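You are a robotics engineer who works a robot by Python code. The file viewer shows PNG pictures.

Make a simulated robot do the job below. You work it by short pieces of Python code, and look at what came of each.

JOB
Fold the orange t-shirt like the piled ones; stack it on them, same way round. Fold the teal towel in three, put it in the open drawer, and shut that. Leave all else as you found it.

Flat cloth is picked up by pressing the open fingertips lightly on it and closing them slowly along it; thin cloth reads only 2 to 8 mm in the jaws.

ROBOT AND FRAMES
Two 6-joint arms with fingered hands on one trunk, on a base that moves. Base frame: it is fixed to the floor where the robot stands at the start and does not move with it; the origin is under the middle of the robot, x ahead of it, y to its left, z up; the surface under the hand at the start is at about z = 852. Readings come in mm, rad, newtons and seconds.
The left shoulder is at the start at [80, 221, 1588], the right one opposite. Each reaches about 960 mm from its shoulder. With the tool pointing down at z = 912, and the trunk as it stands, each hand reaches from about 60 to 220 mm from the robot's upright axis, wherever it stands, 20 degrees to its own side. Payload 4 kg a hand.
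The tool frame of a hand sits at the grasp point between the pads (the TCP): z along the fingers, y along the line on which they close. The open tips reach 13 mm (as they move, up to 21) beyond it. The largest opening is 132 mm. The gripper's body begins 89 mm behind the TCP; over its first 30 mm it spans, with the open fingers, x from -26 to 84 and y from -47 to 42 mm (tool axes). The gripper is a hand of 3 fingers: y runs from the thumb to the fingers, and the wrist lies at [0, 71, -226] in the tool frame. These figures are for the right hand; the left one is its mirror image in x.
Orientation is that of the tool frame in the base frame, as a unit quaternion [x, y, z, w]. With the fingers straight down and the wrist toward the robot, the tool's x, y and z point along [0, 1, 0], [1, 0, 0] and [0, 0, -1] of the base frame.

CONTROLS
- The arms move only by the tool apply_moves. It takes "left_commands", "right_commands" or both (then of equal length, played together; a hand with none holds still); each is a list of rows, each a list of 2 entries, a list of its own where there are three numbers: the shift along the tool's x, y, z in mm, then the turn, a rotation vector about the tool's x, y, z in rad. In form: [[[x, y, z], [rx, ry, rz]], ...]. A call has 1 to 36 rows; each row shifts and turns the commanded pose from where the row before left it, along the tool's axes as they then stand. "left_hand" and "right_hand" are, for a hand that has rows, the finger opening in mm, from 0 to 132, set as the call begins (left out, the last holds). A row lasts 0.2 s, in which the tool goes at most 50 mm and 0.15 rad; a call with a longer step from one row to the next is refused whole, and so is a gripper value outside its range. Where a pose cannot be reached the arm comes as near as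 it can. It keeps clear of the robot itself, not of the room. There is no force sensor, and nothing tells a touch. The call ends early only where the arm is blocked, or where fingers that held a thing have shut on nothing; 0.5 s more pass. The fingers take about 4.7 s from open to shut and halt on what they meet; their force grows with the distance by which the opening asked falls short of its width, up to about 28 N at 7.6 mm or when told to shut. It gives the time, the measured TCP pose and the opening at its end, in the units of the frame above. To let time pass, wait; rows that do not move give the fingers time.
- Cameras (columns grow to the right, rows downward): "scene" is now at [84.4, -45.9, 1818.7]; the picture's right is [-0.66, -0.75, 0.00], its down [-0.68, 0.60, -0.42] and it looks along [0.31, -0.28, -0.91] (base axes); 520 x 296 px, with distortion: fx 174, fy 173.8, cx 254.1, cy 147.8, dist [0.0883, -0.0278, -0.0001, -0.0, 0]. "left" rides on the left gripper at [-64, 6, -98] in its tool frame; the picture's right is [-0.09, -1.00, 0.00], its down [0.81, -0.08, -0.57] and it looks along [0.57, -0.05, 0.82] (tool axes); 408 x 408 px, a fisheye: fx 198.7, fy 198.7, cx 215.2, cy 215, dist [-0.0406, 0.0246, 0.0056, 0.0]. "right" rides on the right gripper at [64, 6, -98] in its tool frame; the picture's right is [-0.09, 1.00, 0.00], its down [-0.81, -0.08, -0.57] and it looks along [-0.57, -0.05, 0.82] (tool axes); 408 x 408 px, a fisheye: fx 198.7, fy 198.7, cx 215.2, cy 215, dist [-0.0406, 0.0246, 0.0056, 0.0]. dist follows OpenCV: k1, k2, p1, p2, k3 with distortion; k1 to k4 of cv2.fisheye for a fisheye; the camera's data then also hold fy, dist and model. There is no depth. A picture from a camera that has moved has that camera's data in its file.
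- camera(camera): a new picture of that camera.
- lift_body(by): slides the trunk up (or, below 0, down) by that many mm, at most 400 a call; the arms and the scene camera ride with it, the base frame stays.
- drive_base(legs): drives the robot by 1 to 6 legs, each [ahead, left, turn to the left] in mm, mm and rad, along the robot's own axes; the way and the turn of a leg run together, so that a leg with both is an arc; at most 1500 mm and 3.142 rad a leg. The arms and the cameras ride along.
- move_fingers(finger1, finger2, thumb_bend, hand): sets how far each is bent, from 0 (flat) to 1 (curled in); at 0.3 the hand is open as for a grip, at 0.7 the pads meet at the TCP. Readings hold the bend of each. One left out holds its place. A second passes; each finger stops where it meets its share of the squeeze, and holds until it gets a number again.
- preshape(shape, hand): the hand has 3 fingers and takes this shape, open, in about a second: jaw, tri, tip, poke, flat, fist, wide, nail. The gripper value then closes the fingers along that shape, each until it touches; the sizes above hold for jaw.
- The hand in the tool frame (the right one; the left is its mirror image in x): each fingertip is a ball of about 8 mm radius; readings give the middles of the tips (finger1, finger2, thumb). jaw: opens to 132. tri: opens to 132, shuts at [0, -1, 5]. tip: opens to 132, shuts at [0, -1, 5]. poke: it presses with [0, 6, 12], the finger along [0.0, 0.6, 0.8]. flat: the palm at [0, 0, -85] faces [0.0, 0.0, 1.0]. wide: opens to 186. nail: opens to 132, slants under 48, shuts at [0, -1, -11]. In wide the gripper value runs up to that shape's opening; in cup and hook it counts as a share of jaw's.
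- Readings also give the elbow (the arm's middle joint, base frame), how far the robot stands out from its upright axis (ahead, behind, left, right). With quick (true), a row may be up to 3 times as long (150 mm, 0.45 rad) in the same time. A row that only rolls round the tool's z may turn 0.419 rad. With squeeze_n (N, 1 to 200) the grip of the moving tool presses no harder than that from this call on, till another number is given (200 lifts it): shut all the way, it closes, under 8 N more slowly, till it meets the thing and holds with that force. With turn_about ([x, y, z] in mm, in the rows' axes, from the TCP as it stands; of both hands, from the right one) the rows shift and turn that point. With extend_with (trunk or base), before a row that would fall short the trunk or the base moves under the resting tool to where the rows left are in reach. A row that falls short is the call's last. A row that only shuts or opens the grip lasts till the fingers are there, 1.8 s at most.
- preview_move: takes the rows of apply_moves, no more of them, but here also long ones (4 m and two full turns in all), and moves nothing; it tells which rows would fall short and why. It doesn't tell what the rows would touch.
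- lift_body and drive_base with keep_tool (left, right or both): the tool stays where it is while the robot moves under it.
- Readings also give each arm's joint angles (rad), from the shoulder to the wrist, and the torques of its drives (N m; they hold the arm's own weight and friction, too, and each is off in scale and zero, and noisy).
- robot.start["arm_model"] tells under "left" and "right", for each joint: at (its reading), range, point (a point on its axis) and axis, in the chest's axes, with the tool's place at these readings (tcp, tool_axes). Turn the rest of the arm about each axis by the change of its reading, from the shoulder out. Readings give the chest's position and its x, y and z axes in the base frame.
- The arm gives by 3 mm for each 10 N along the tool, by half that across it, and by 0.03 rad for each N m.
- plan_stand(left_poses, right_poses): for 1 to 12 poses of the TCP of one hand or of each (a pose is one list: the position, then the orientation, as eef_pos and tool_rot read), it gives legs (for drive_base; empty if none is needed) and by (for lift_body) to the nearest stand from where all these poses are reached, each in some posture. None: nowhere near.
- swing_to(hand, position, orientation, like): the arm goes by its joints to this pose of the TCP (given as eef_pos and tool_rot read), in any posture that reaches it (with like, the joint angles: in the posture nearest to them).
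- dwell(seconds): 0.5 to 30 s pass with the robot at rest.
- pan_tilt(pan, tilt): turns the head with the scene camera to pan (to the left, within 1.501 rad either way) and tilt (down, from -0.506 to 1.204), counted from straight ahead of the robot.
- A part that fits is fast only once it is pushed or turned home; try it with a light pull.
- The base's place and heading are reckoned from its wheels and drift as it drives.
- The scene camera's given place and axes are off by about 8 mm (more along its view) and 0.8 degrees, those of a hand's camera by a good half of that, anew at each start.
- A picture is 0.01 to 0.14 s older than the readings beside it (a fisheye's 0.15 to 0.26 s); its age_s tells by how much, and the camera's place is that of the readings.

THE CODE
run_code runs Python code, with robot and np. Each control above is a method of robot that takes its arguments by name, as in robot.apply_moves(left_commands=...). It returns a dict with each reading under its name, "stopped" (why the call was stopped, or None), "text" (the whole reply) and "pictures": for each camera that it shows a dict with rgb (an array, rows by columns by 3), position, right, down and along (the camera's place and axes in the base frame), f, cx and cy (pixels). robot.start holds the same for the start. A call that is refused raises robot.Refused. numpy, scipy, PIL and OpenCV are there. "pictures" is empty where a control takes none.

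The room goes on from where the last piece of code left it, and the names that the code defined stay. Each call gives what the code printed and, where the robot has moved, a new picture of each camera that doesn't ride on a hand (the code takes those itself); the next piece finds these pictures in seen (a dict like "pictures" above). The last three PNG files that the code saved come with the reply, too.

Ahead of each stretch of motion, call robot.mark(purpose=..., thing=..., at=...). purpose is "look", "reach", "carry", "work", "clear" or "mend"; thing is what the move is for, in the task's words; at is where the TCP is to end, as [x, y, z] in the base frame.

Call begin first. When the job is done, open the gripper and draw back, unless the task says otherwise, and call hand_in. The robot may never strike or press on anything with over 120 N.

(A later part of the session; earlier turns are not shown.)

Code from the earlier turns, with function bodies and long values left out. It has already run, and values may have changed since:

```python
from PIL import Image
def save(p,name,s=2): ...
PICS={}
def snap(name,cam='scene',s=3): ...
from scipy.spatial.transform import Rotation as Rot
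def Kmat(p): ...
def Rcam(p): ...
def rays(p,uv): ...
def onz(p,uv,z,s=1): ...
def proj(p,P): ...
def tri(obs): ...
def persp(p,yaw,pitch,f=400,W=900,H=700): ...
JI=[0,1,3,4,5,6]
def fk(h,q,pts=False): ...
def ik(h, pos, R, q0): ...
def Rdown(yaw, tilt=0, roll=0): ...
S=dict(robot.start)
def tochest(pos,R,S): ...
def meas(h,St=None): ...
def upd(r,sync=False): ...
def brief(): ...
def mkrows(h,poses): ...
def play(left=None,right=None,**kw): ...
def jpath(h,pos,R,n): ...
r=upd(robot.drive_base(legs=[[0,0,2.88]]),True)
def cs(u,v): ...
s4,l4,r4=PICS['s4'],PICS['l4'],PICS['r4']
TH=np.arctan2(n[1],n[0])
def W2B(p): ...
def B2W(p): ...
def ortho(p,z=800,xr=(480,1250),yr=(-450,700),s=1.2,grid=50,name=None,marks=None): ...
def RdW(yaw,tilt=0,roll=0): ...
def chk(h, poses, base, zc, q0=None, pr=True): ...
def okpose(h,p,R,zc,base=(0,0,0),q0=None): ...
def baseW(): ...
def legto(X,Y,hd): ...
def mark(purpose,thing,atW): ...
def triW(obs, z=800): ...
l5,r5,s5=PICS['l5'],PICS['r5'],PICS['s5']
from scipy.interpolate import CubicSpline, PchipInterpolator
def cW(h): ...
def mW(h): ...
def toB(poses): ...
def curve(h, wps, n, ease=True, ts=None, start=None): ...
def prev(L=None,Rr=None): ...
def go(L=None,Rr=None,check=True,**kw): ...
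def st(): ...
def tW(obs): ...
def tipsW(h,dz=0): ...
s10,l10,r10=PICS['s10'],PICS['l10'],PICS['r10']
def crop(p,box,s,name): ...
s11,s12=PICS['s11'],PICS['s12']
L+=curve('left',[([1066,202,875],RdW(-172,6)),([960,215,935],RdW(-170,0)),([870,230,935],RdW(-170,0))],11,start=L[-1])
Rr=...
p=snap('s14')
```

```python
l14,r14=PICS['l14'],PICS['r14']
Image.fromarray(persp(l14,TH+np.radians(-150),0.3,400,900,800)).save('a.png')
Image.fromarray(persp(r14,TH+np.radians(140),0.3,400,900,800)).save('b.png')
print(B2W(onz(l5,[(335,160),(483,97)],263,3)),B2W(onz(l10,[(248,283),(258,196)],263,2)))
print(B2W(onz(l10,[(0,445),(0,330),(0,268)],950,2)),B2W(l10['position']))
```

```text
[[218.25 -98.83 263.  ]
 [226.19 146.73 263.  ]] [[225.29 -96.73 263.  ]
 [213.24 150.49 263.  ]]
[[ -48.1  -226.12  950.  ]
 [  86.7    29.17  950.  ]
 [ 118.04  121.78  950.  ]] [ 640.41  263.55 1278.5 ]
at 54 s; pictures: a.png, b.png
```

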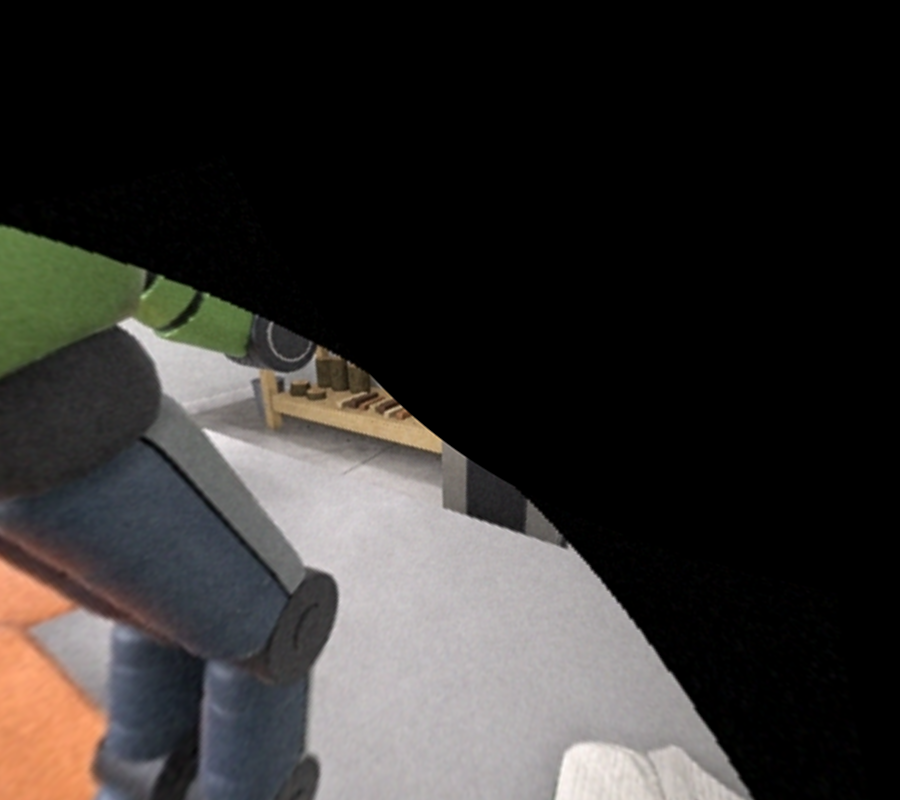

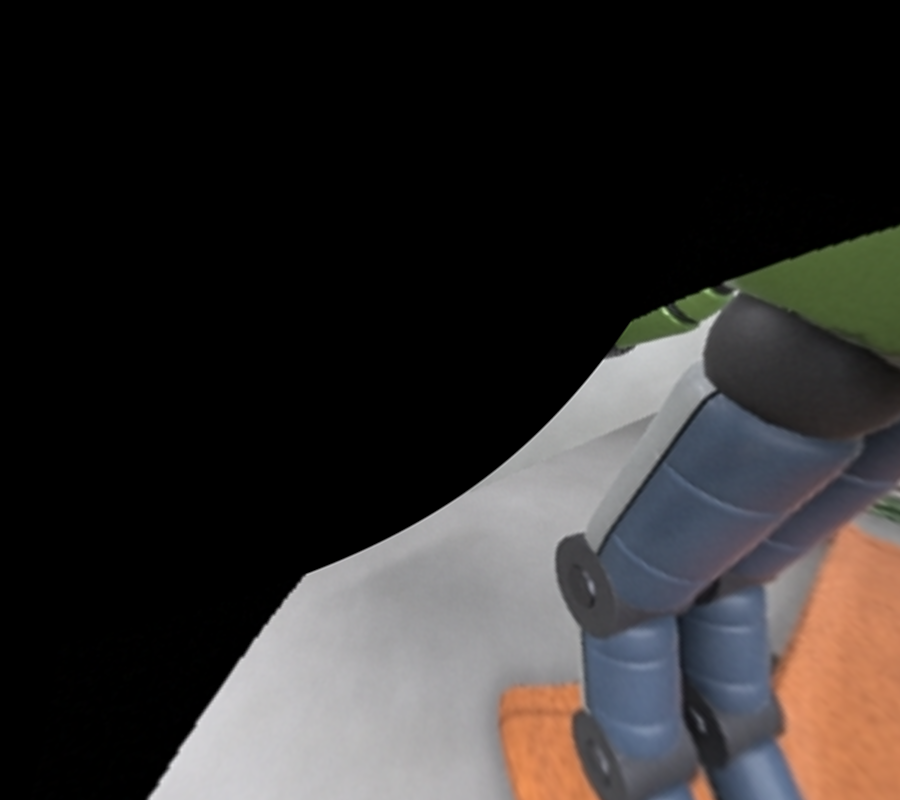

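```python
b=(425,0,0)
chk('left',[([830,198,812],RdW(-171)),([885,198,858],RdW(-171,5)),([914,198,826],RdW(-171,10)),([975,198,826],RdW(-171,10))],b,1312)
chk('right',[([734,-150,812],RdW(180)),([770,-150,880],RdW(178)),([870,-150,930],RdW(178,5)),([1008,-150,826],RdW(178,10)),([1070,-150,826],RdW(178,10))],b,1312)
chk('left',[cW('left')],b,1312);chk('right',[cW('right')],b,1312)
```

```text
left [830 198 812] [-0.14 -0.29  2.25 -0.2  -1.29 -2.86] e 0.0 elbow [433. 232. 941.] wrist [ 760.  187. 1038.]
left [885 198 858] [-0.1  -0.03  2.17 -0.15 -1.55 -2.93] e 0.0 elbow [528. 220. 936.] wrist [ 835.  190. 1089.]
left [914 198 826] [-0.08  0.06  1.97 -0.12 -1.53 -2.93] e 0.0 elbow [562. 218. 940.] wrist [ 884.  193. 1060.]
left [975 198 826] [-0.07  0.22  1.78 -0.11 -1.48 -2.94] e 0.0 elbow [618. 215. 954.] wrist [ 945.  193. 1060.]
right [ 734 -150  812] [-0.4  -0.54  2.42 -0.27 -1.23 -2.73] e 0.0 elbow [ 352. -282.  972.] wrist [ 663. -150. 1038.]
right [ 770 -150  880] [-0.34 -0.36  2.51 -0.24 -1.5  -2.83] e 0.0 elbow [ 412. -251.  948.] wrist [ 699. -148. 1106.]
right [ 870 -150  930] [-0.22  0.06  2.31 -0.15 -1.78 -2.96] e 0.0 elbow [ 561. -206.  941.] wrist [ 819. -148. 1161.]
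right [1008 -150  826] [-0.15  0.31  1.64 -0.09 -1.44 -2.97] e 0.0 elbow [ 650. -197.  967.] wrist [ 978. -149. 1060.]
right [1070 -150  826] [-0.13  0.47  1.39 -0.08 -1.35 -2.98] e 0.0 elbow [ 704. -193.  997.] wrist [1040. -149. 1060.]
left [870. 230. 935.] [-0.02 -0.    2.39 -0.13 -1.7  -3.  ] e 1.7 elbow [538. 222. 937.] wrist [ 800.  217. 1160.]
right [ 850. -228.  935.] [-0.05 -0.04  2.43 -0.26 -1.73 -2.87] e 0.0 elbow [ 523. -218.  936.] wrist [ 784. -204. 1161.]
at 54 s; pictures: none, as the robot has not moved
```

```python
mark('reach','orange t-shirt',[830,198,812])
upd(robot.drive_base(legs=[legto(425,12,0)],keep_tool='both'),True); st()
L=curve('left',[([834,202,875],RdW(-171)),([830,198,845],RdW(-171))],10)
Rr=curve('right',[([745,-156,880],RdW(178)),([734,-150,845],RdW(180))],10)
go(L,Rr,left_hand=26,right_hand=30); st()
l,r=snap('l15','left'),snap('r15','right')
ortho(l,803,(760,960),(120,280),4,name='a.png',marks=list(tipsW('left')))
ortho(r,803,(660,860),(-250,-50),4,name='b.png',marks=list(tipsW('right')))
```

```text
left W [867.03 230.39 935.1 ] err [0. 0. 0.] roterr 0.0 w 37.1 tips [[-12.7, 26.0, 5.8], [12.0, 26.5, 5.4], [0.1, -26.8, 4.3]] tip z [921.34 921.67 922.79] 
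   q [-0.06 -0.02  2.41 -0.14 -1.71 -2.99] tq [ 1.12  7.53  3.29  0.05  0.36 -0.3 ]
right W [ 846.85 -228.15  935.4 ] err [0. 0. 0.] roterr 0.0 w 35.9 tips [[11.8, 27.2, 4.7], [-11.7, 25.9, 4.3], [0.4, -26.3, 4.4]] tip z [922.7 923.1 923. ] 
   q [-0.01 -0.06  2.46 -0.23 -1.73 -2.9 ] tq [-1.91  6.11  4.93 -0.28  0.51  0.13]
t 58.0 base [420.88  14.5    0.14] chest z 1312.0 stopped None
preview [(12.9, 0.002), (22.0, 0.049)] right hand would fall short: row 4, 5 (row 4: joint 3 at its end (1 is at the shoulder); short by 18.0 mm and 0.035 rad; another posture of the arm reaches the last pose; with extend_with the robot looks for a place from which the rows are in reach)
left fingertips at the last pose, as now bent (base frame): [[-827.0, 45.0, 840.0], [-824.0, 69.0, 840.0], [-878.0, 65.0, 841.0]]
right fingertips at the last pose, as now bent (base frame): [[-626.0, 367.0, 840.0], [-634.0, 344.0, 840.0], [-681.0, 371.0, 841.0]]
Traceback (most recent call last):
  File "code33", line 6, in <module>
    go(L,Rr,left_hand=26,right_hand=30); st()
    ~~^^^^^^^^^^^^^^^^^^^^^^^^^^^^^^^^^
  File "code18", line 30, in go
    if check and not prev(L,Rr): raise RuntimeError('not reachable')
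                                 ^^^^^^^^^^^^^^^^^^^^^^^^^^^^^^^^^^^
RuntimeError: not reachable
at 58 s; pictures: scene
```

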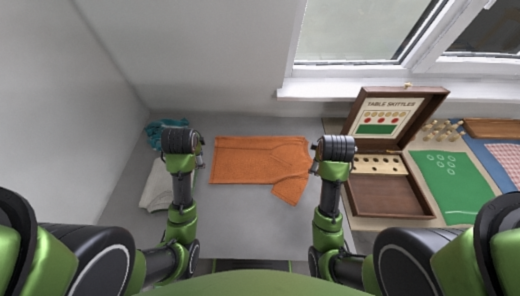

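```python
L=curve('left',[([836,204,878],RdW(-171)),([830,198,845],RdW(-171))],10)
Rr=curve('right',[([790,-185,868],RdW(170)),([734,-150,840],RdW(179))],10)
go(L,Rr,left_hand=26,right_hand=30); st()
l,r=snap('l15','left'),snap('r15','right')
ortho(l,803,(760,960),(120,280),4,name='a.png',marks=list(tipsW('left')))
ortho(r,803,(660,860),(-250,-50),4,name='b.png',marks=list(tipsW('right')))
```

```text
preview [(12.8, 0.002), (20.7, 0.044)] every row is in reach
left W [829.43 198.   844.7 ] err [-0.57  0.   -0.3 ] roterr 0.005 w 26.1 tips [[-12.0, 20.9, 4.9], [12.1, 21.3, 4.5], [-0.7, -21.8, 4.7]] tip z [831.89 832.19 831.97] 
   q [-0.19 -0.26  2.33 -0.22 -1.41 -2.84] tq [ 0.35  2.96  5.02 -0.04  0.32 -0.3 ]
right W [ 734.58 -149.65  839.7 ] err [ 0.58  0.35 -0.3 ] roterr 0.002 w 29.8 tips [[12.2, 23.0, 4.6], [-12.1, 23.3, 4.7], [0.2, -25.2, 4.2]] tip z [827.15 827.01 827.47] 
   q [-0.35 -0.54  2.5  -0.25 -1.31 -2.78] tq [-1.83 -0.79  6.6  -0.36  0.3   0.06]
t 61.2 base [420.79  14.47   0.14] chest z 1311.9 stopped None
at 61 s; pictures: scene, r15.png, a.png, b.png
```

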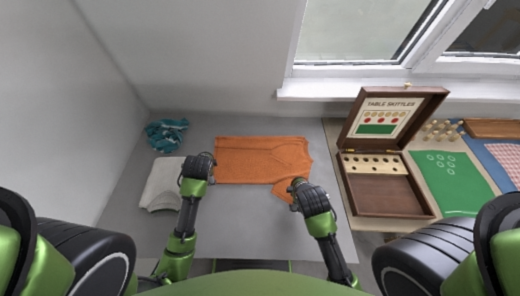

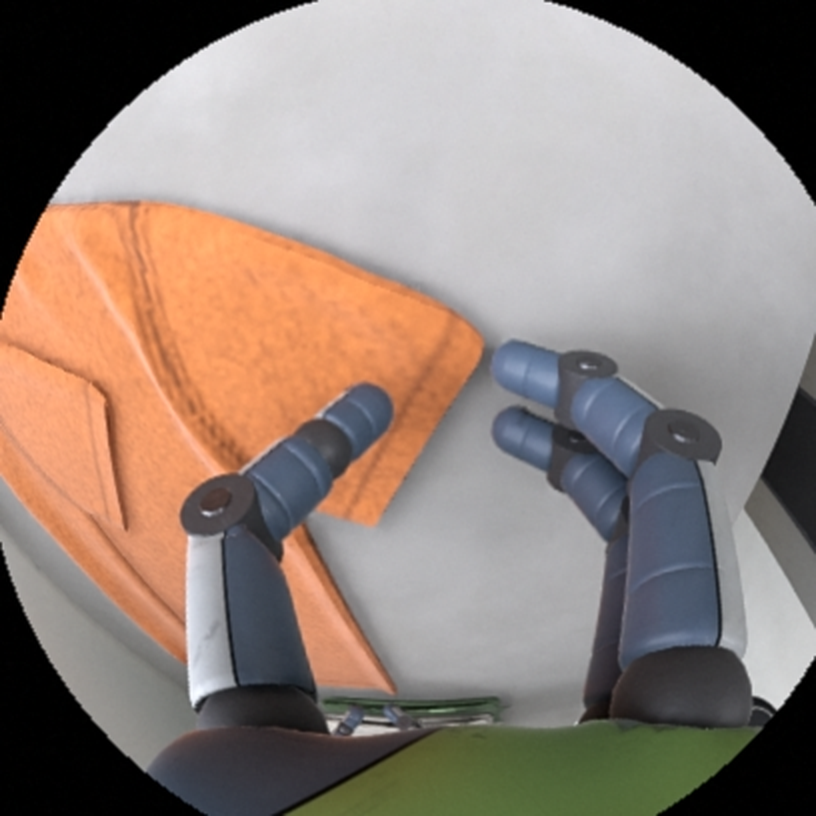

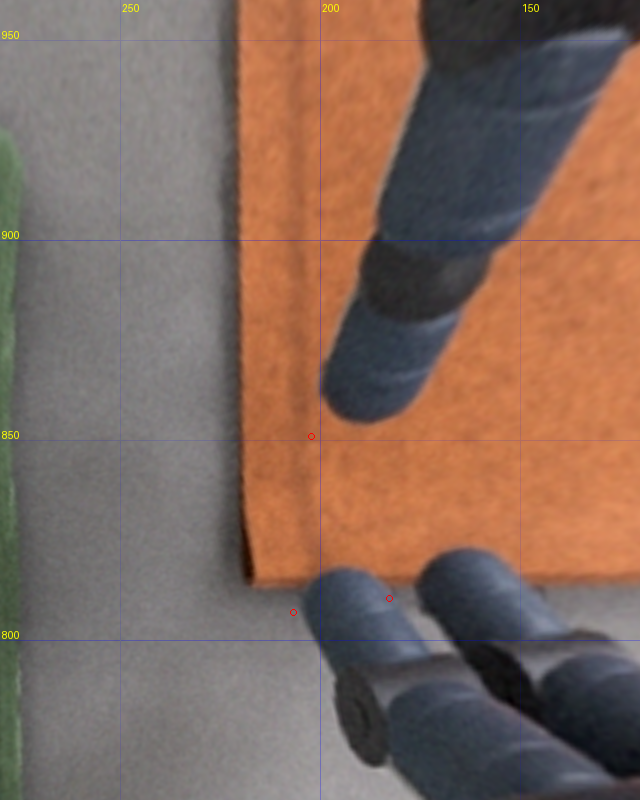

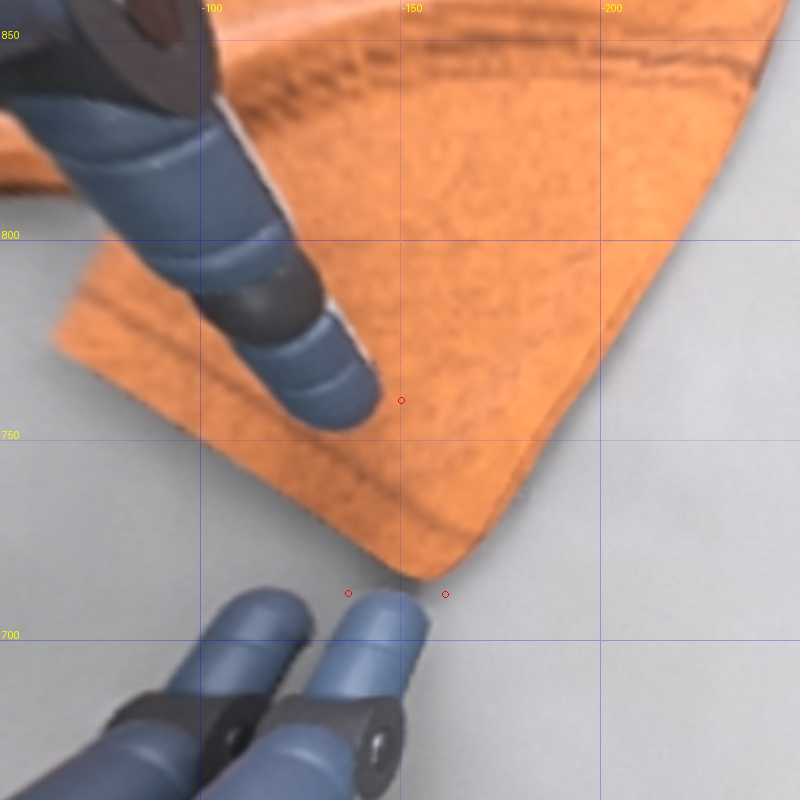

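```python
L=curve('left',[([835,199,812],RdW(-171))],4)
Rr=curve('right',[([741,-152,812],RdW(179))],4)
go(L,Rr)
mark('work','orange t-shirt',[917,199,826])
L=curve('left',[([847,201,812],RdW(-171))],6,ease=False)
Rr=curve('right',[([755,-152,812],RdW(179))],6,ease=False)
go(L+[L[-1]]*2,Rr+[Rr[-1]]*2,check=False,left_hand=0,right_hand=0); st()
l,r=snap('l16','left'),snap('r16','right')
```

```text
preview [(9.9, 0.0), (8.6, 0.0)] every row is in reach
left W [847.18 200.55 814.8 ] err [ 0.18 -0.45  2.8 ] roterr 0.005 w 0.0 tips [[-11.6, 3.3, 5.2], [12.3, 3.8, 4.9], [-0.5, -7.6, 2.9]] tip z [801.61 801.86 803.93] 
   q [-0.17 -0.24  2.22 -0.21 -1.31 -2.84] tq [-0.22  0.48  2.42  0.07  0.06 -0.11]
right W [ 756.25 -151.53  814.7 ] err [1.25 0.47 2.7 ] roterr 0.003 w 0.0 tips [[12.1, 3.5, 5.2], [-12.1, 3.6, 5.6], [-0.2, -7.3, 3.2]] tip z [801.48 801.1  803.52] 
   q [-0.3  -0.5   2.4  -0.22 -1.23 -2.81] tq [-1.12 -2.22  3.68 -0.01 -0.36  0.02]
t 64.5 base [420.79  14.47   0.14] chest z 1311.9 stopped None
at 65 s; pictures: scene, l16.png, r16.png
```

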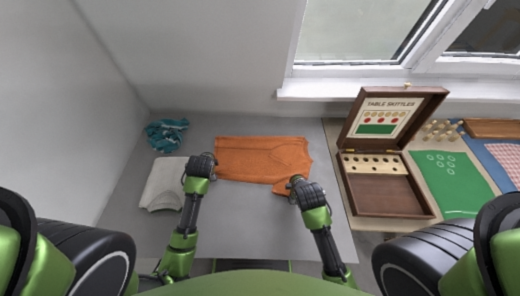

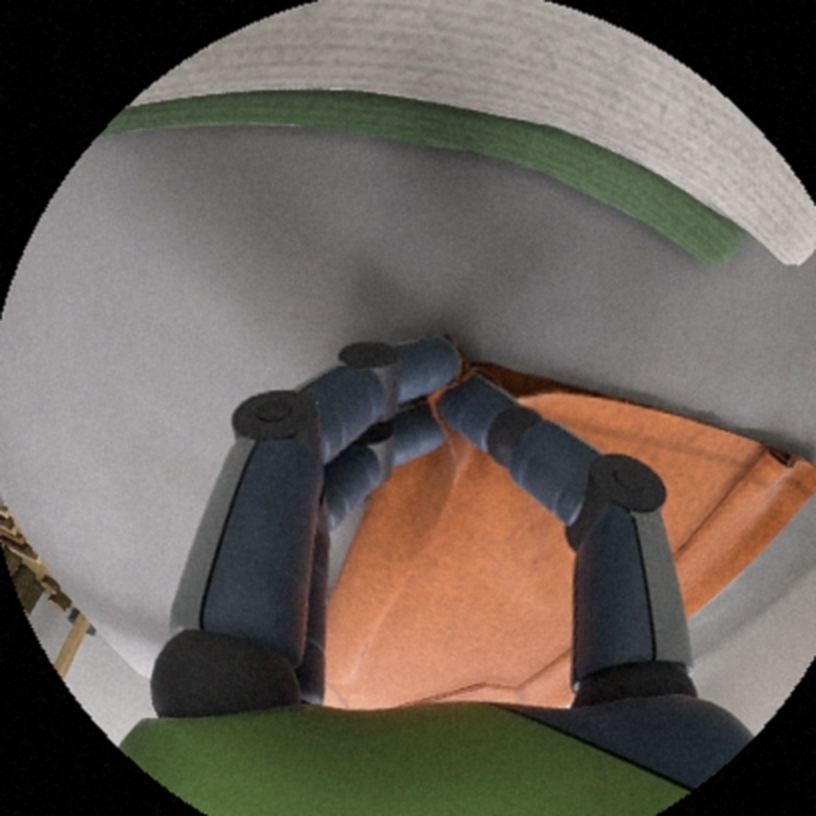

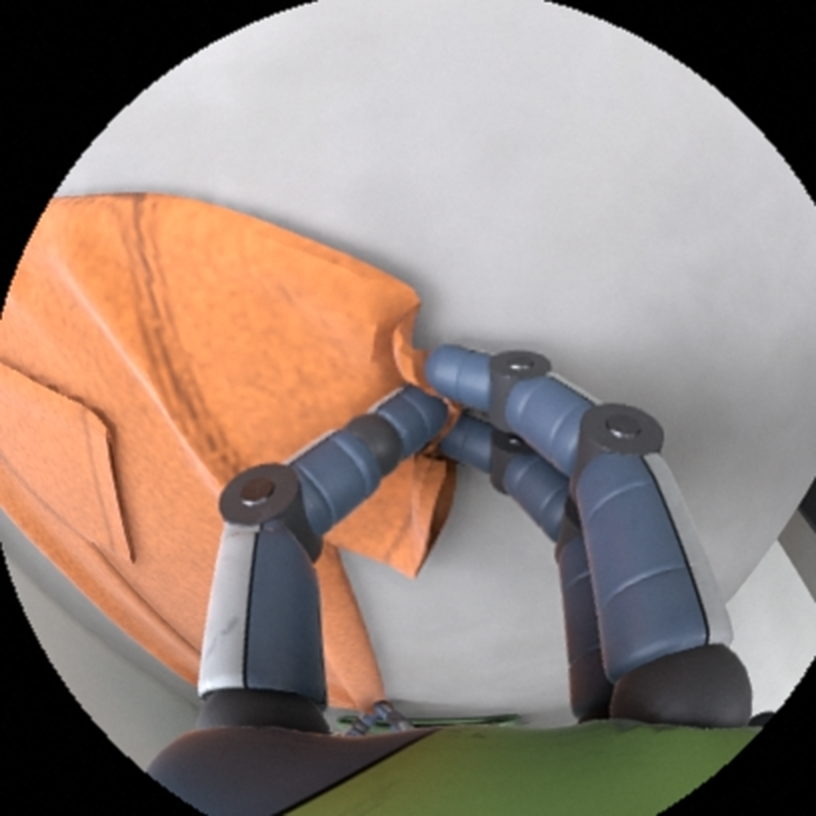

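```python
ts=[0,1,2.2,3.4,4.4]
L=curve('left',[([853,201,836],RdW(-171)),([880,200,856],RdW(-171,4)),([903,199,848],RdW(-171,8)),([914,199,830],RdW(-171,10))],15,ts=ts)
Rr=curve('right',[([778,-152,868],RdW(178)),([868,-152,922],RdW(177,4)),([962,-152,888],RdW(176,8)),([1002,-152,834],RdW(176,10))],15,ts=ts)
go(L,Rr); st()
l,r=snap('l17','left'),snap('r17','right'); p=snap('s17')
ortho(p,806,(660,1150),(-340,300),2,name='a.png')
save(l,'b.png'); save(r,'c.png')
```

```text
preview [(11.3, 0.021), (35.0, 0.022)] every row is in reach
left W [913.92 198.71 830.  ] err [-0.08 -0.29  0.  ] roterr 0.003 w 0.0 tips [[-11.6, 3.3, 5.2], [12.3, 3.8, 4.9], [-0.5, -7.6, 2.9]] tip z [817.44 817.82 817.84] 
   q [-0.11  0.06  2.   -0.13 -1.54 -2.91] tq [ 0.12  8.64  4.61 -0.03  0.35 -0.23]
right W [1002.71 -151.8   833.9 ] err [ 0.71  0.2  -0.1 ] roterr 0.003 w 0.0 tips [[12.1, 3.5, 5.2], [-12.1, 3.6, 5.6], [-0.2, -7.3, 3.2]] tip z [821.41 820.99 821.47] 
   q [-0.12  0.28  1.71 -0.1  -1.48 -2.96] tq [-1.17 13.57  6.55 -0.21  0.32  0.12]
t 68.4 base [420.79  14.47   0.14] chest z 1312.0 stopped None
at 69 s; pictures: scene, a.png, b.png, c.png
```

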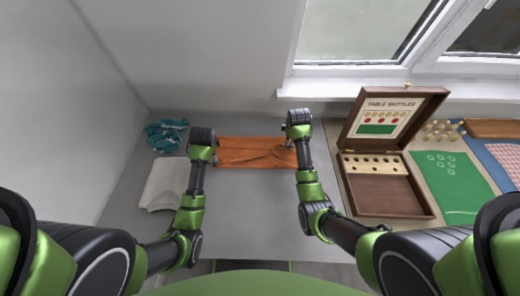

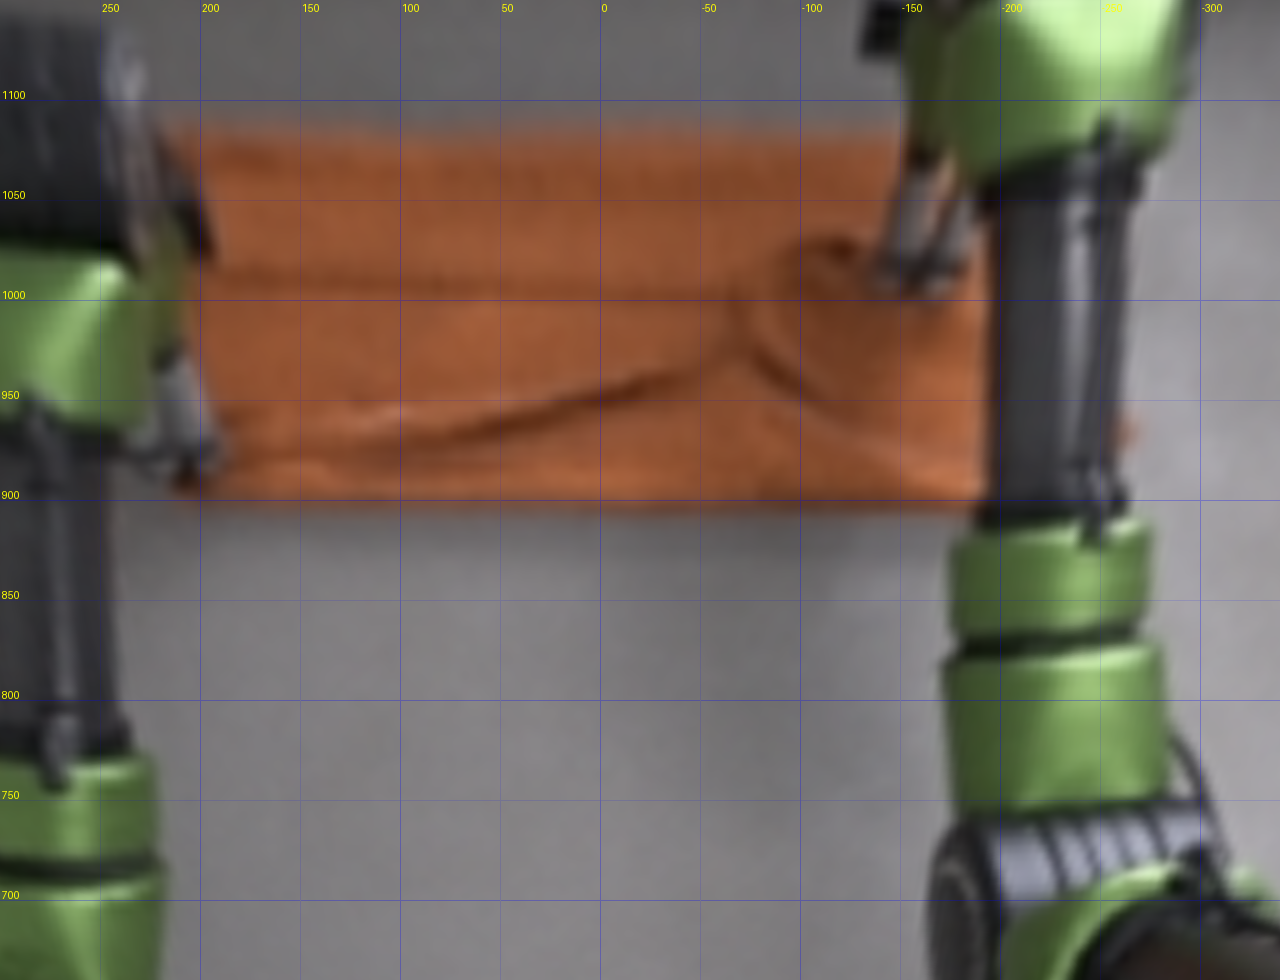

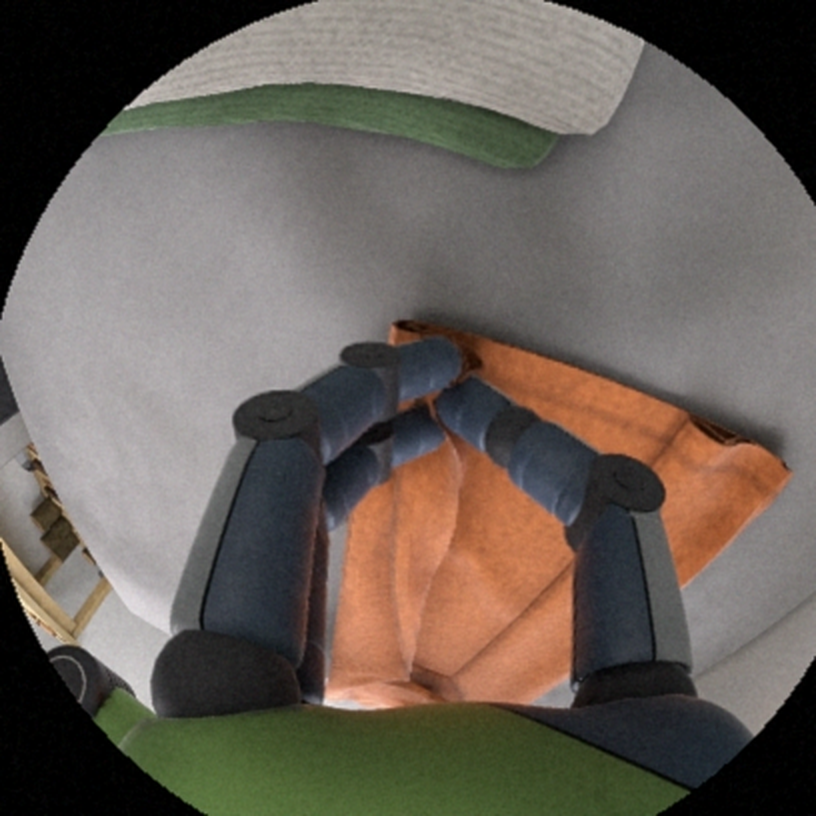

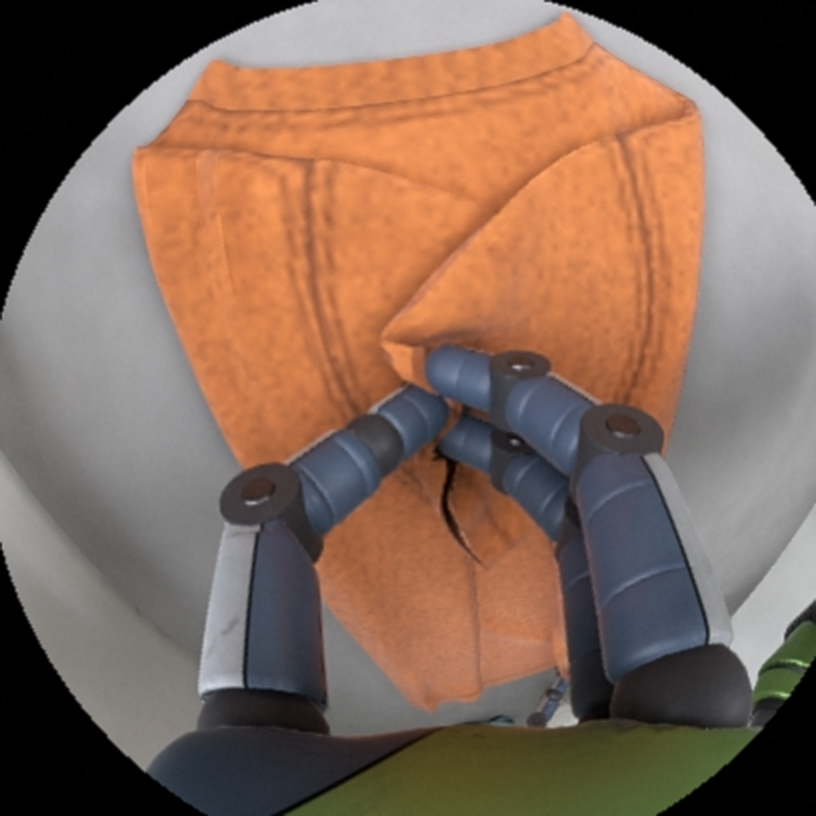

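```python
mark('clear','orange t-shirt',[990,200,900])
L=curve('left',[([924,199,826],RdW(-171,4))],4,ease=False)
Rr=curve('right',[([1012,-152,829],RdW(176,4))],4,ease=False)
L+=curve('left',[([968,199,826],RdW(-171,0)),([990,203,850],RdW(-171,0)),([995,215,915],RdW(-171,0))],10,start=L[-1])
Rr+=curve('right',[([1062,-152,830],RdW(176,0)),([1078,-152,852],RdW(176,0)),([1040,-150,915],RdW(172,0))],10,start=Rr[-1])
go(L,Rr,left_hand=24,right_hand=24); st()
l,r=snap('l18','left'),snap('r18','right'); p=snap('s18')
ortho(p,806,(800,1150),(-340,300),2,name='a.png')
ortho(l,806,(800,1150),(-340,300),2,name='b.png'); ortho(r,806,(800,1150),(-340,300),2,name='c.png')
```

```text
preview [(20.3, 0.026), (21.0, 0.026)] every row is in reach
left W [995.03 215.14 914.9 ] err [ 0.03  0.14 -0.1 ] roterr 0.002 w 23.5 tips [[-11.7, 19.9, 4.7], [11.5, 19.6, 5.2], [-0.1, -21.0, 4.1]] tip z [902.25 901.71 902.77] 
   q [-0.07  0.25  2.   -0.15 -1.56 -2.96] tq [ 0.38 12.16  4.56  0.04  0.43 -0.24]
right W [1040.23 -149.42  914.4 ] err [ 0.23  0.58 -0.6 ] roterr 0.004 w 24.6 tips [[11.8, 20.0, 5.2], [-11.9, 19.7, 5.0], [0.5, -21.9, 4.6]] tip z [901.12 901.4  901.85] 
   q [-0.14  0.36  1.83 -0.18 -1.51 -2.91] tq [-1.03 15.18  6.18 -0.2   0.46  0.11]
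t 72.3 base [420.79  14.47   0.14] chest z 1312.0 stopped None
at 72 s; pictures: scene, a.png, b.png, c.png
```

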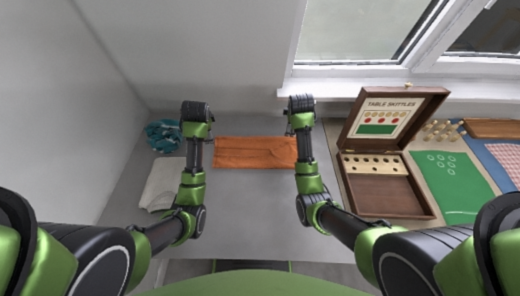

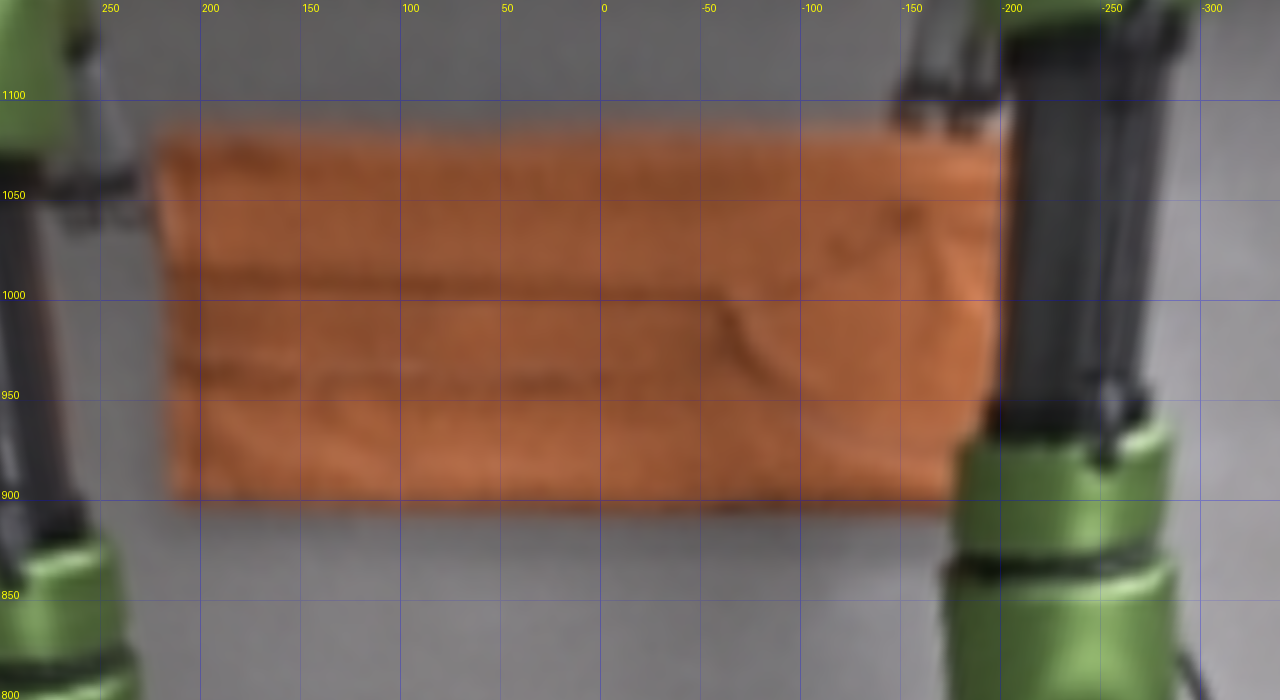

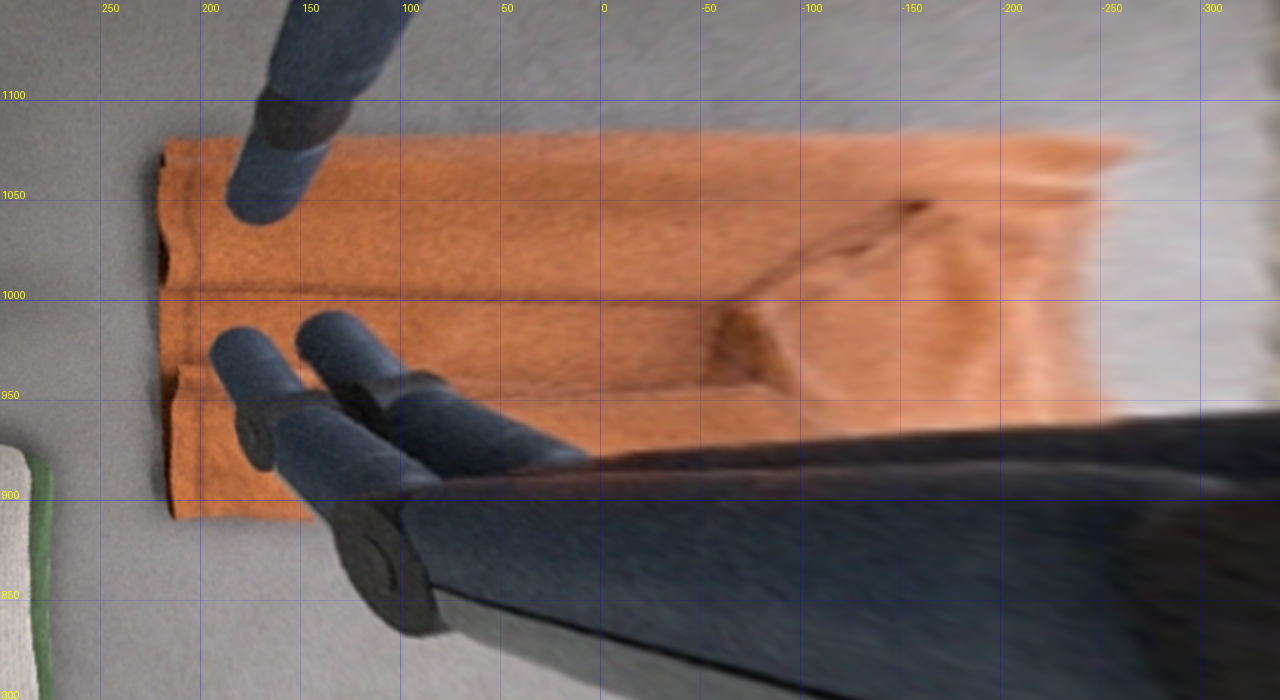

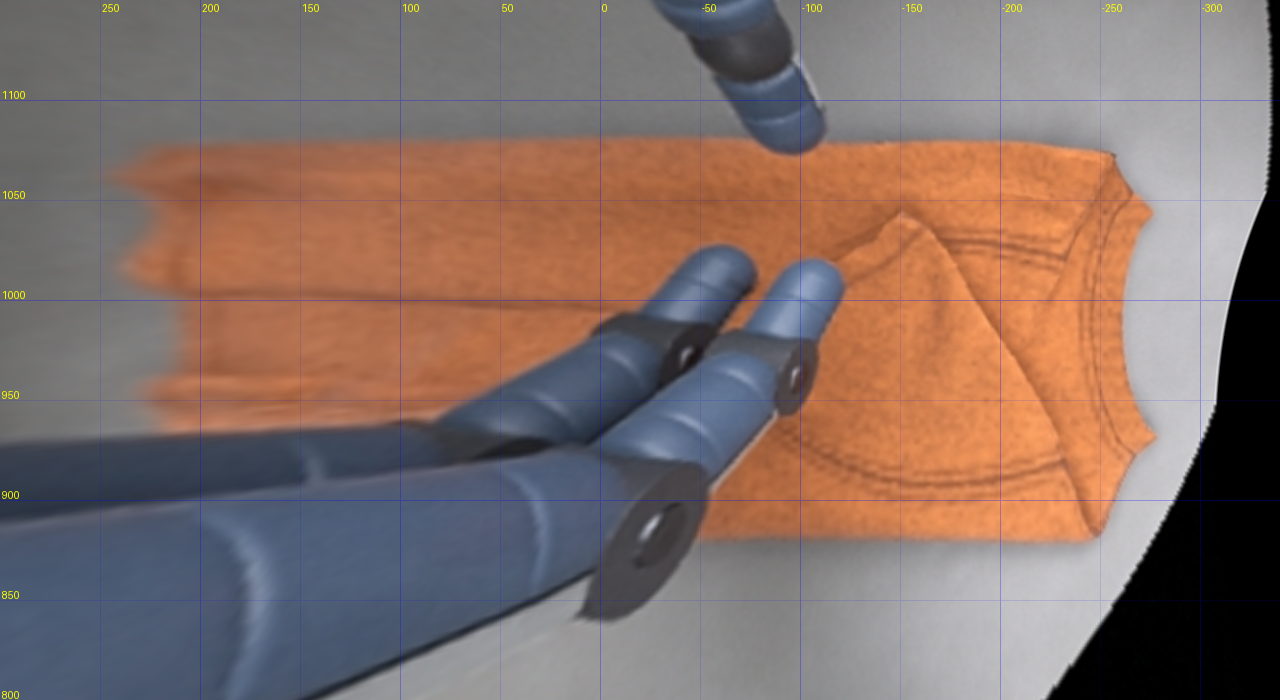

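```python
def caps(h,q,base,zc):
    Rb=Rot.from_rotvec([0,0,np.radians(base[2])]).as_matrix(); c=np.array([base[0],base[1],zc])
    p,R,P=fk(h,q,True); sg=-1 if h=='left' else 1
    T=lambda v: Rb@(p+R@np.array(v,float))+c
    W=lambda v: Rb@v+c
    return [('up',W(P[1]),W(P[3]),50),('el',W(P[3]),W(P[3]),70),('fa',W(P[3]),W(P[5]),42),('wr',W(P[5]),W(P[5]),62),('lk',W(P[5]),T([0,0,-135]),42),('hd',T([0,-15,-110]),T([0,15,-110]),32),('cam',T([sg*64,6,-105]),T([sg*30,6,-120]),22),('fi',T([0,-25,-50]),T([0,25,-50]),26)]
def segd(a,b,c,d):
    t=np.linspace(0,1,15)[:,None]; A=a+(b-a)*t; B=c+(d-c)*t
    return np.linalg.norm(A[:,None]-B[None],axis=2).min()
def clear(ql,qr,base,zc):
    m=min((segd(a[1],a[2],b[1],b[2])-a[3]-b[3],a[0],b[0]) for a in caps('left',ql,base,zc) for b in caps('right',qr,base,zc))
    return round(float(m[0])),m[1],m[2]
def chk2(Lp,Rp,base,zc,ql=None,qr=None):
    a=chk('left',Lp,base,zc,ql,False); b=chk('right',Rp,base,zc,qr,False)
    for (pl,_),(pr,_),(q1,e1),(q2,e2) in zip(Lp,Rp,a,b):
        print(np.round(pl),q1[JI],round(e1),'|',np.round(pr),q2[JI],round(e2),clear(q1,q2,base,zc))
    return a,b
qpos=[0,0.3,0,1.5,0.7,-1.7,1.5]
for base,zc in (((480,15,0),1312),((480,15,0),1400)):
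    print(base,zc)
    chk2([([1055,198,814],RdW(90)),([1055,130,940],RdW(90)),([1055,-20,1010],RdW(90,0)),([1055,-150,940],RdW(90,0)),([1055,-215,838],RdW(90,0)),([1055,-270,838],RdW(90,0))],
         [([910,195,814],RdW(-90)),([910,130,940],RdW(-90)),([910,-20,1010],RdW(-90,0)),([910,-150,940],RdW(-90,0)),([910,-215,838],RdW(-90,0)),([910,-270,838],RdW(-90,0))],base,zc,qpos,qpos)
```

```text
(480, 15, 0) 1312
[1055  198  814] [ 0.06  0.34  1.53  0.73 -1.84  1.73] 0 | [910 195 814] [-0.75  0.3   1.6   0.5  -1.4   2.36] 0 (4, 'fa', 'lk')
[1055  130  940] [-0.07  0.46  1.74  0.78 -2.    2.06] 0 | [910 130 940] [-0.64  0.33  1.95  0.56 -1.78  2.47] 0 (-2, 'fa', 'lk')
[1055  -20 1010] [-0.36  0.64  1.66  0.7  -1.92  2.31] 0 | [ 910  -20 1010] [-0.29  0.24  2.29  0.81 -2.01  2.45] 26 (30, 'lk', 'cam')
[1055 -150  940] [-0.57  0.69  1.34  0.57 -1.6   2.28] 0 | [ 910 -150  940] [ 0.05  0.04  2.29  0.85 -2.01  2.08] 34 (35, 'lk', 'cam')
[1055 -215  838] [-0.65  0.75  0.92  0.57 -1.26  2.16] 0 | [ 910 -215  838] [ 0.22 -0.02  2.06  0.78 -2.01  1.73] 13 (27, 'lk', 'cam')
[1055 -270  838] [-0.72  0.94  0.57  0.58 -1.08  2.13] 0 | [ 910 -270  838] [ 0.35 -0.03  2.05  0.76 -2.01  1.61] 30 (31, 'lk', 'cam')
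(480, 15, 0) 1400
[1055  198  814] [ 0.06  0.33  1.3   0.7  -1.66  1.56] 0 | [910 195 814] [-0.75  0.28  1.37  0.54 -1.19  2.23] 0 (23, 'lk', 'cam')
[1055  130  940] [-0.07  0.37  1.61  0.72 -1.83  1.89] 0 | [910 130 940] [-0.64  0.22  1.82  0.54 -1.58  2.35] 0 (10, 'fa', 'lk')
[1055  -20 1010] [-0.36  0.52  1.58  0.66 -1.77  2.18] 0 | [ 910  -20 1010] [-0.31  0.14  2.16  0.72 -1.95  2.28] 0 (23, 'lk', 'cam')
[1055 -150  940] [-0.57  0.63  1.19  0.58 -1.42  2.17] 0 | [ 910 -150  940] [ 0.05  0.    2.09  0.78 -2.    1.9 ] 0 (23, 'lk', 'cam')
[1055 -215  838] [-0.65  0.84  0.5   0.66 -0.98  1.95] 0 | [ 910 -215  838] [ 0.23 -0.04  1.84  0.72 -1.89  1.54] 0 (23, 'lk', 'cam')
[1055 -270  838] [-0.72  0.99  0.21  0.73 -0.78  1.87] 17 | [ 910 -270  838] [ 0.37 -0.    1.79  0.71 -1.98  1.43] 0 (13, 'lk', 'cam')
at 72 s; pictures: none, as the robot has not moved
```

```python
base=baseW(); zc=1312
Lp=[([1056,197,814],RdW(90,-6)),([1056,130,900],RdW(90,-8,-5)),([1056,-20,975],RdW(90,-5,-12)),([1056,-150,925],RdW(90,0,-15)),([1056,-212,838],RdW(90,0,-15)),([1056,-265,838],RdW(90,0,-18))]
Rp=[([912,192,814],RdW(-100,0)),([912,130,900],RdW(-100,0,8)),([912,-20,975],RdW(-100,0,18)),([912,-150,925],RdW(-100,0,20)),([912,-212,838],RdW(-100,0,18)),([912,-265,838],RdW(-100,0,20))]
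a,b=chk2(Lp,Rp,base,zc,qpos,qpos)
```

```text
[1056  197  814] [ 0.09  0.52  1.23  0.82 -1.77  1.64] 0 | [912 192 814] [-0.68  0.39  1.46  0.45 -1.31  2.43] 0 (27, 'fa', 'lk')
[1056  130  900] [-0.01  0.5   1.5   0.86 -1.79  1.85] 0 | [912 130 900] [-0.63  0.31  1.83  0.38 -1.54  2.43] 0 (21, 'fa', 'lk')
[1056  -20  975] [-0.32  0.59  1.6   0.67 -1.67  2.07] 0 | [912 -20 975] [-0.36  0.19  2.25  0.46 -1.79  2.25] 0 (29, 'lk', 'cam')
[1056 -150  925] [-0.57  0.67  1.3   0.46 -1.39  2.09] 0 | [ 912 -150  925] [ 0.01  0.02  2.27  0.65 -1.78  1.92] 0 (23, 'lk', 'cam')
[1056 -212  838] [-0.65  0.75  0.89  0.47 -1.07  2.02] 0 | [ 912 -212  838] [ 0.2  -0.06  2.08  0.71 -1.69  1.65] 0 (20, 'lk', 'cam')
[1056 -265  838] [-0.72  0.88  0.65  0.43 -0.89  2.02] 0 | [ 912 -265  838] [ 0.35 -0.04  2.06  0.76 -1.75  1.52] 0 (16, 'lk', 'cam')
at 72 s; pictures: none, as the robot has not moved
```

```python
def lean(R,deg,az=0):
    # lean the tips toward heading az (deg, W) by deg
    ax=np.array([np.sin(np.radians(az)),-np.cos(np.radians(az)),0])
    return Rot.from_rotvec(ax*np.radians(deg)).as_matrix()@R
n=36; u=np.arange(1,n+1)/n
def pw(u,xs,ys): return PchipInterpolator(xs,np.array(ys,float))(u)
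yl=-171+261*u; yr=172-272*u
ll=pw(u,[0,.15,.4,.65,.85,1],[0,5,24,32,18,0]); lr=pw(u,[0,.15,.4,.62,.85,1],[0,5,24,30,12,0])
Pl=pw(u,[0,.3,.7,1],[cW('left')[0],[1030,235,925],[1075,225,900],[1056,197,855]])
Pr=pw(u,[0,.3,.65,.9,1],[cW('right')[0],[1020,-120,915],[975,0,890],[920,160,865],[912,192,855]])
L=[(Pl[i],lean(RdW(yl[i],-6*max(0,(u[i]-.7)/.3)),ll[i])) for i in range(n)]
Rr=[(Pr[i],lean(RdW(yr[i]),lr[i],15)) for i in range(n)]
a,b=chk2(L[1::2],Rr[1::2],baseW(),1312,S['left_joint angles'],S['right_joint angles'])
prev(L,Rr)
```

```text
[1002.  221.  919.] [-0.11  0.29  1.94 -0.32 -1.57 -2.74] 0 | [1038. -149.  915.] [-0.17  0.38  1.79 -0.35 -1.53 -2.66] 0 (193, 'wr', 'wr')
[1008.  226.  921.] [-0.13  0.31  1.91 -0.48 -1.62 -2.52] 0 | [1034. -145.  915.] [-0.21  0.38  1.78 -0.51 -1.61 -2.42] 0 (164, 'wr', 'wr')
[1015.  230.  923.] [-0.14  0.33  1.87 -0.61 -1.68 -2.29] 0 | [1031. -139.  915.] [-0.24  0.39  1.76 -0.64 -1.71 -2.17] 0 (139, 'wr', 'wr')
[1021.  233.  924.] [-0.15  0.35  1.84 -0.71 -1.76 -2.06] 0 | [1026. -132.  915.] [-0.27  0.39  1.76 -0.72 -1.81 -1.92] 0 (120, 'wr', 'wr')
[1027.  235.  925.] [-0.16  0.36  1.82 -0.77 -1.83 -1.82] 0 | [1022. -123.  915.] [-0.28  0.38  1.78 -0.75 -1.93 -1.66] 0 (109, 'wr', 'wr')
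[1034.  235.  925.] [-0.16  0.37  1.8  -0.78 -1.92 -1.57] 0 | [1017. -114.  915.] [-0.29  0.35  1.8  -0.71 -2.01 -1.38] 7 (108, 'wr', 'wr')
[1042.  234.  923.] [-0.15  0.39  1.77 -0.74 -2.01 -1.31] 2 | [1011. -101.  912.] [-0.3   0.29  1.85 -0.61 -2.01 -1.09] 30 (120, 'wr', 'wr')
[1050.  233.  921.] [-0.12  0.37  1.76 -0.64 -2.01 -1.06] 21 | [1005.  -84.  909.] [-0.3   0.23  1.88 -0.46 -2.01 -0.76] 48 (137, 'wr', 'wr')
[1058.  232.  917.] [-0.1   0.35  1.75 -0.5  -2.01 -0.78] 34 | [998. -64. 904.] [-0.31  0.19  1.9  -0.27 -2.01 -0.41] 58 (151, 'wr', 'wr')
[1065.  230.  913.] [-0.07  0.35  1.73 -0.34 -2.01 -0.49] 42 | [990. -42. 899.] [-0.34  0.17  1.9  -0.06 -2.01 -0.04] 59 (150, 'cam', 'cam')
[1071.  228.  908.] [-0.04  0.35  1.71 -0.15 -2.01 -0.2 ] 44 | [981. -17. 893.] [-0.36  0.18  1.89  0.14 -2.01  0.31] 50 (119, 'cam', 'cam')
[1074.  226.  903.] [-0.02  0.36  1.69  0.04 -2.01  0.08] 42 | [972.   8. 889.] [-0.38  0.22  1.87  0.33 -2.01  0.66] 37 (97, 'cam', 'cam')
[1075.  224.  898.] [ 0.01  0.38  1.64  0.23 -2.01  0.37] 42 | [959.  43. 883.] [-0.42  0.28  1.8   0.5  -2.01  1.02] 20 (81, 'cam', 'cam')
[1074.  220.  891.] [ 0.03  0.43  1.57  0.42 -2.01  0.66] 41 | [945.  84. 878.] [-0.48  0.35  1.71  0.62 -1.98  1.35] 0 (48, 'lk', 'cam')
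[1072.  216.  884.] [ 0.06  0.48  1.48  0.59 -2.01  0.95] 31 | [931. 123. 872.] [-0.54  0.37  1.66  0.66 -1.81  1.65] 0 (28, 'lk', 'cam')
[1068.  210.  875.] [ 0.08  0.53  1.4   0.73 -2.01  1.21] 11 | [921. 155. 866.] [-0.6   0.39  1.62  0.63 -1.65  1.93] 0 (24, 'hd', 'cam')
[1063.  204.  865.] [ 0.09  0.54  1.35  0.81 -1.95  1.47] 0 | [916. 176. 861.] [-0.64  0.4   1.58  0.56 -1.51  2.2 ] 0 (25, 'hd', 'cam')
[1056.  197.  855.] [ 0.09  0.53  1.33  0.84 -1.84  1.72] 0 | [912. 192. 855.] [-0.68  0.42  1.54  0.44 -1.41  2.48] 0 (16, 'fa', 'lk')
preview [(7.2, 0.144), (22.1, 0.141)] left hand would fall short: row 15, 16, 17, 18, 19, 20, 21, 22, 23, 24, 25, 26, 27, 28, 29, 30, 31, 32, 33, 34, 35, 36 (row 15: joint 5 at its end (1 is at the shoulder); short by 3.0 mm and 0.122 rad; another posture of the arm reaches the last pose; with extend_with the robot looks for a place from which the rows are in reach)
right hand would fall short: row 12, 13, 14, 15, 16, 17, 18, 19, 20, 21, 22, 23, 24, 25, 26, 27, 28, 29, 30, 31, 32, 33, 34, 35, 36 (row 12: joint 5 at its end (1 is at the shoulder); short by 5.0 mm and 0.105 rad; another posture of the arm reaches the last pose; with extend_with the robot looks for a place from which the rows are in reach)
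left fingertips at the last pose, as now bent (base frame): [[-1083.0, 115.0, 848.0], [-1061.0, 108.0, 848.0], [-1060.0, 150.0, 853.0]]
right fingertips at the last pose, as now bent (base frame): [[-929.0, 114.0, 850.0], [-908.0, 103.0, 850.0], [-938.0, 72.0, 851.0]]
at 72 s; pictures: scene
```

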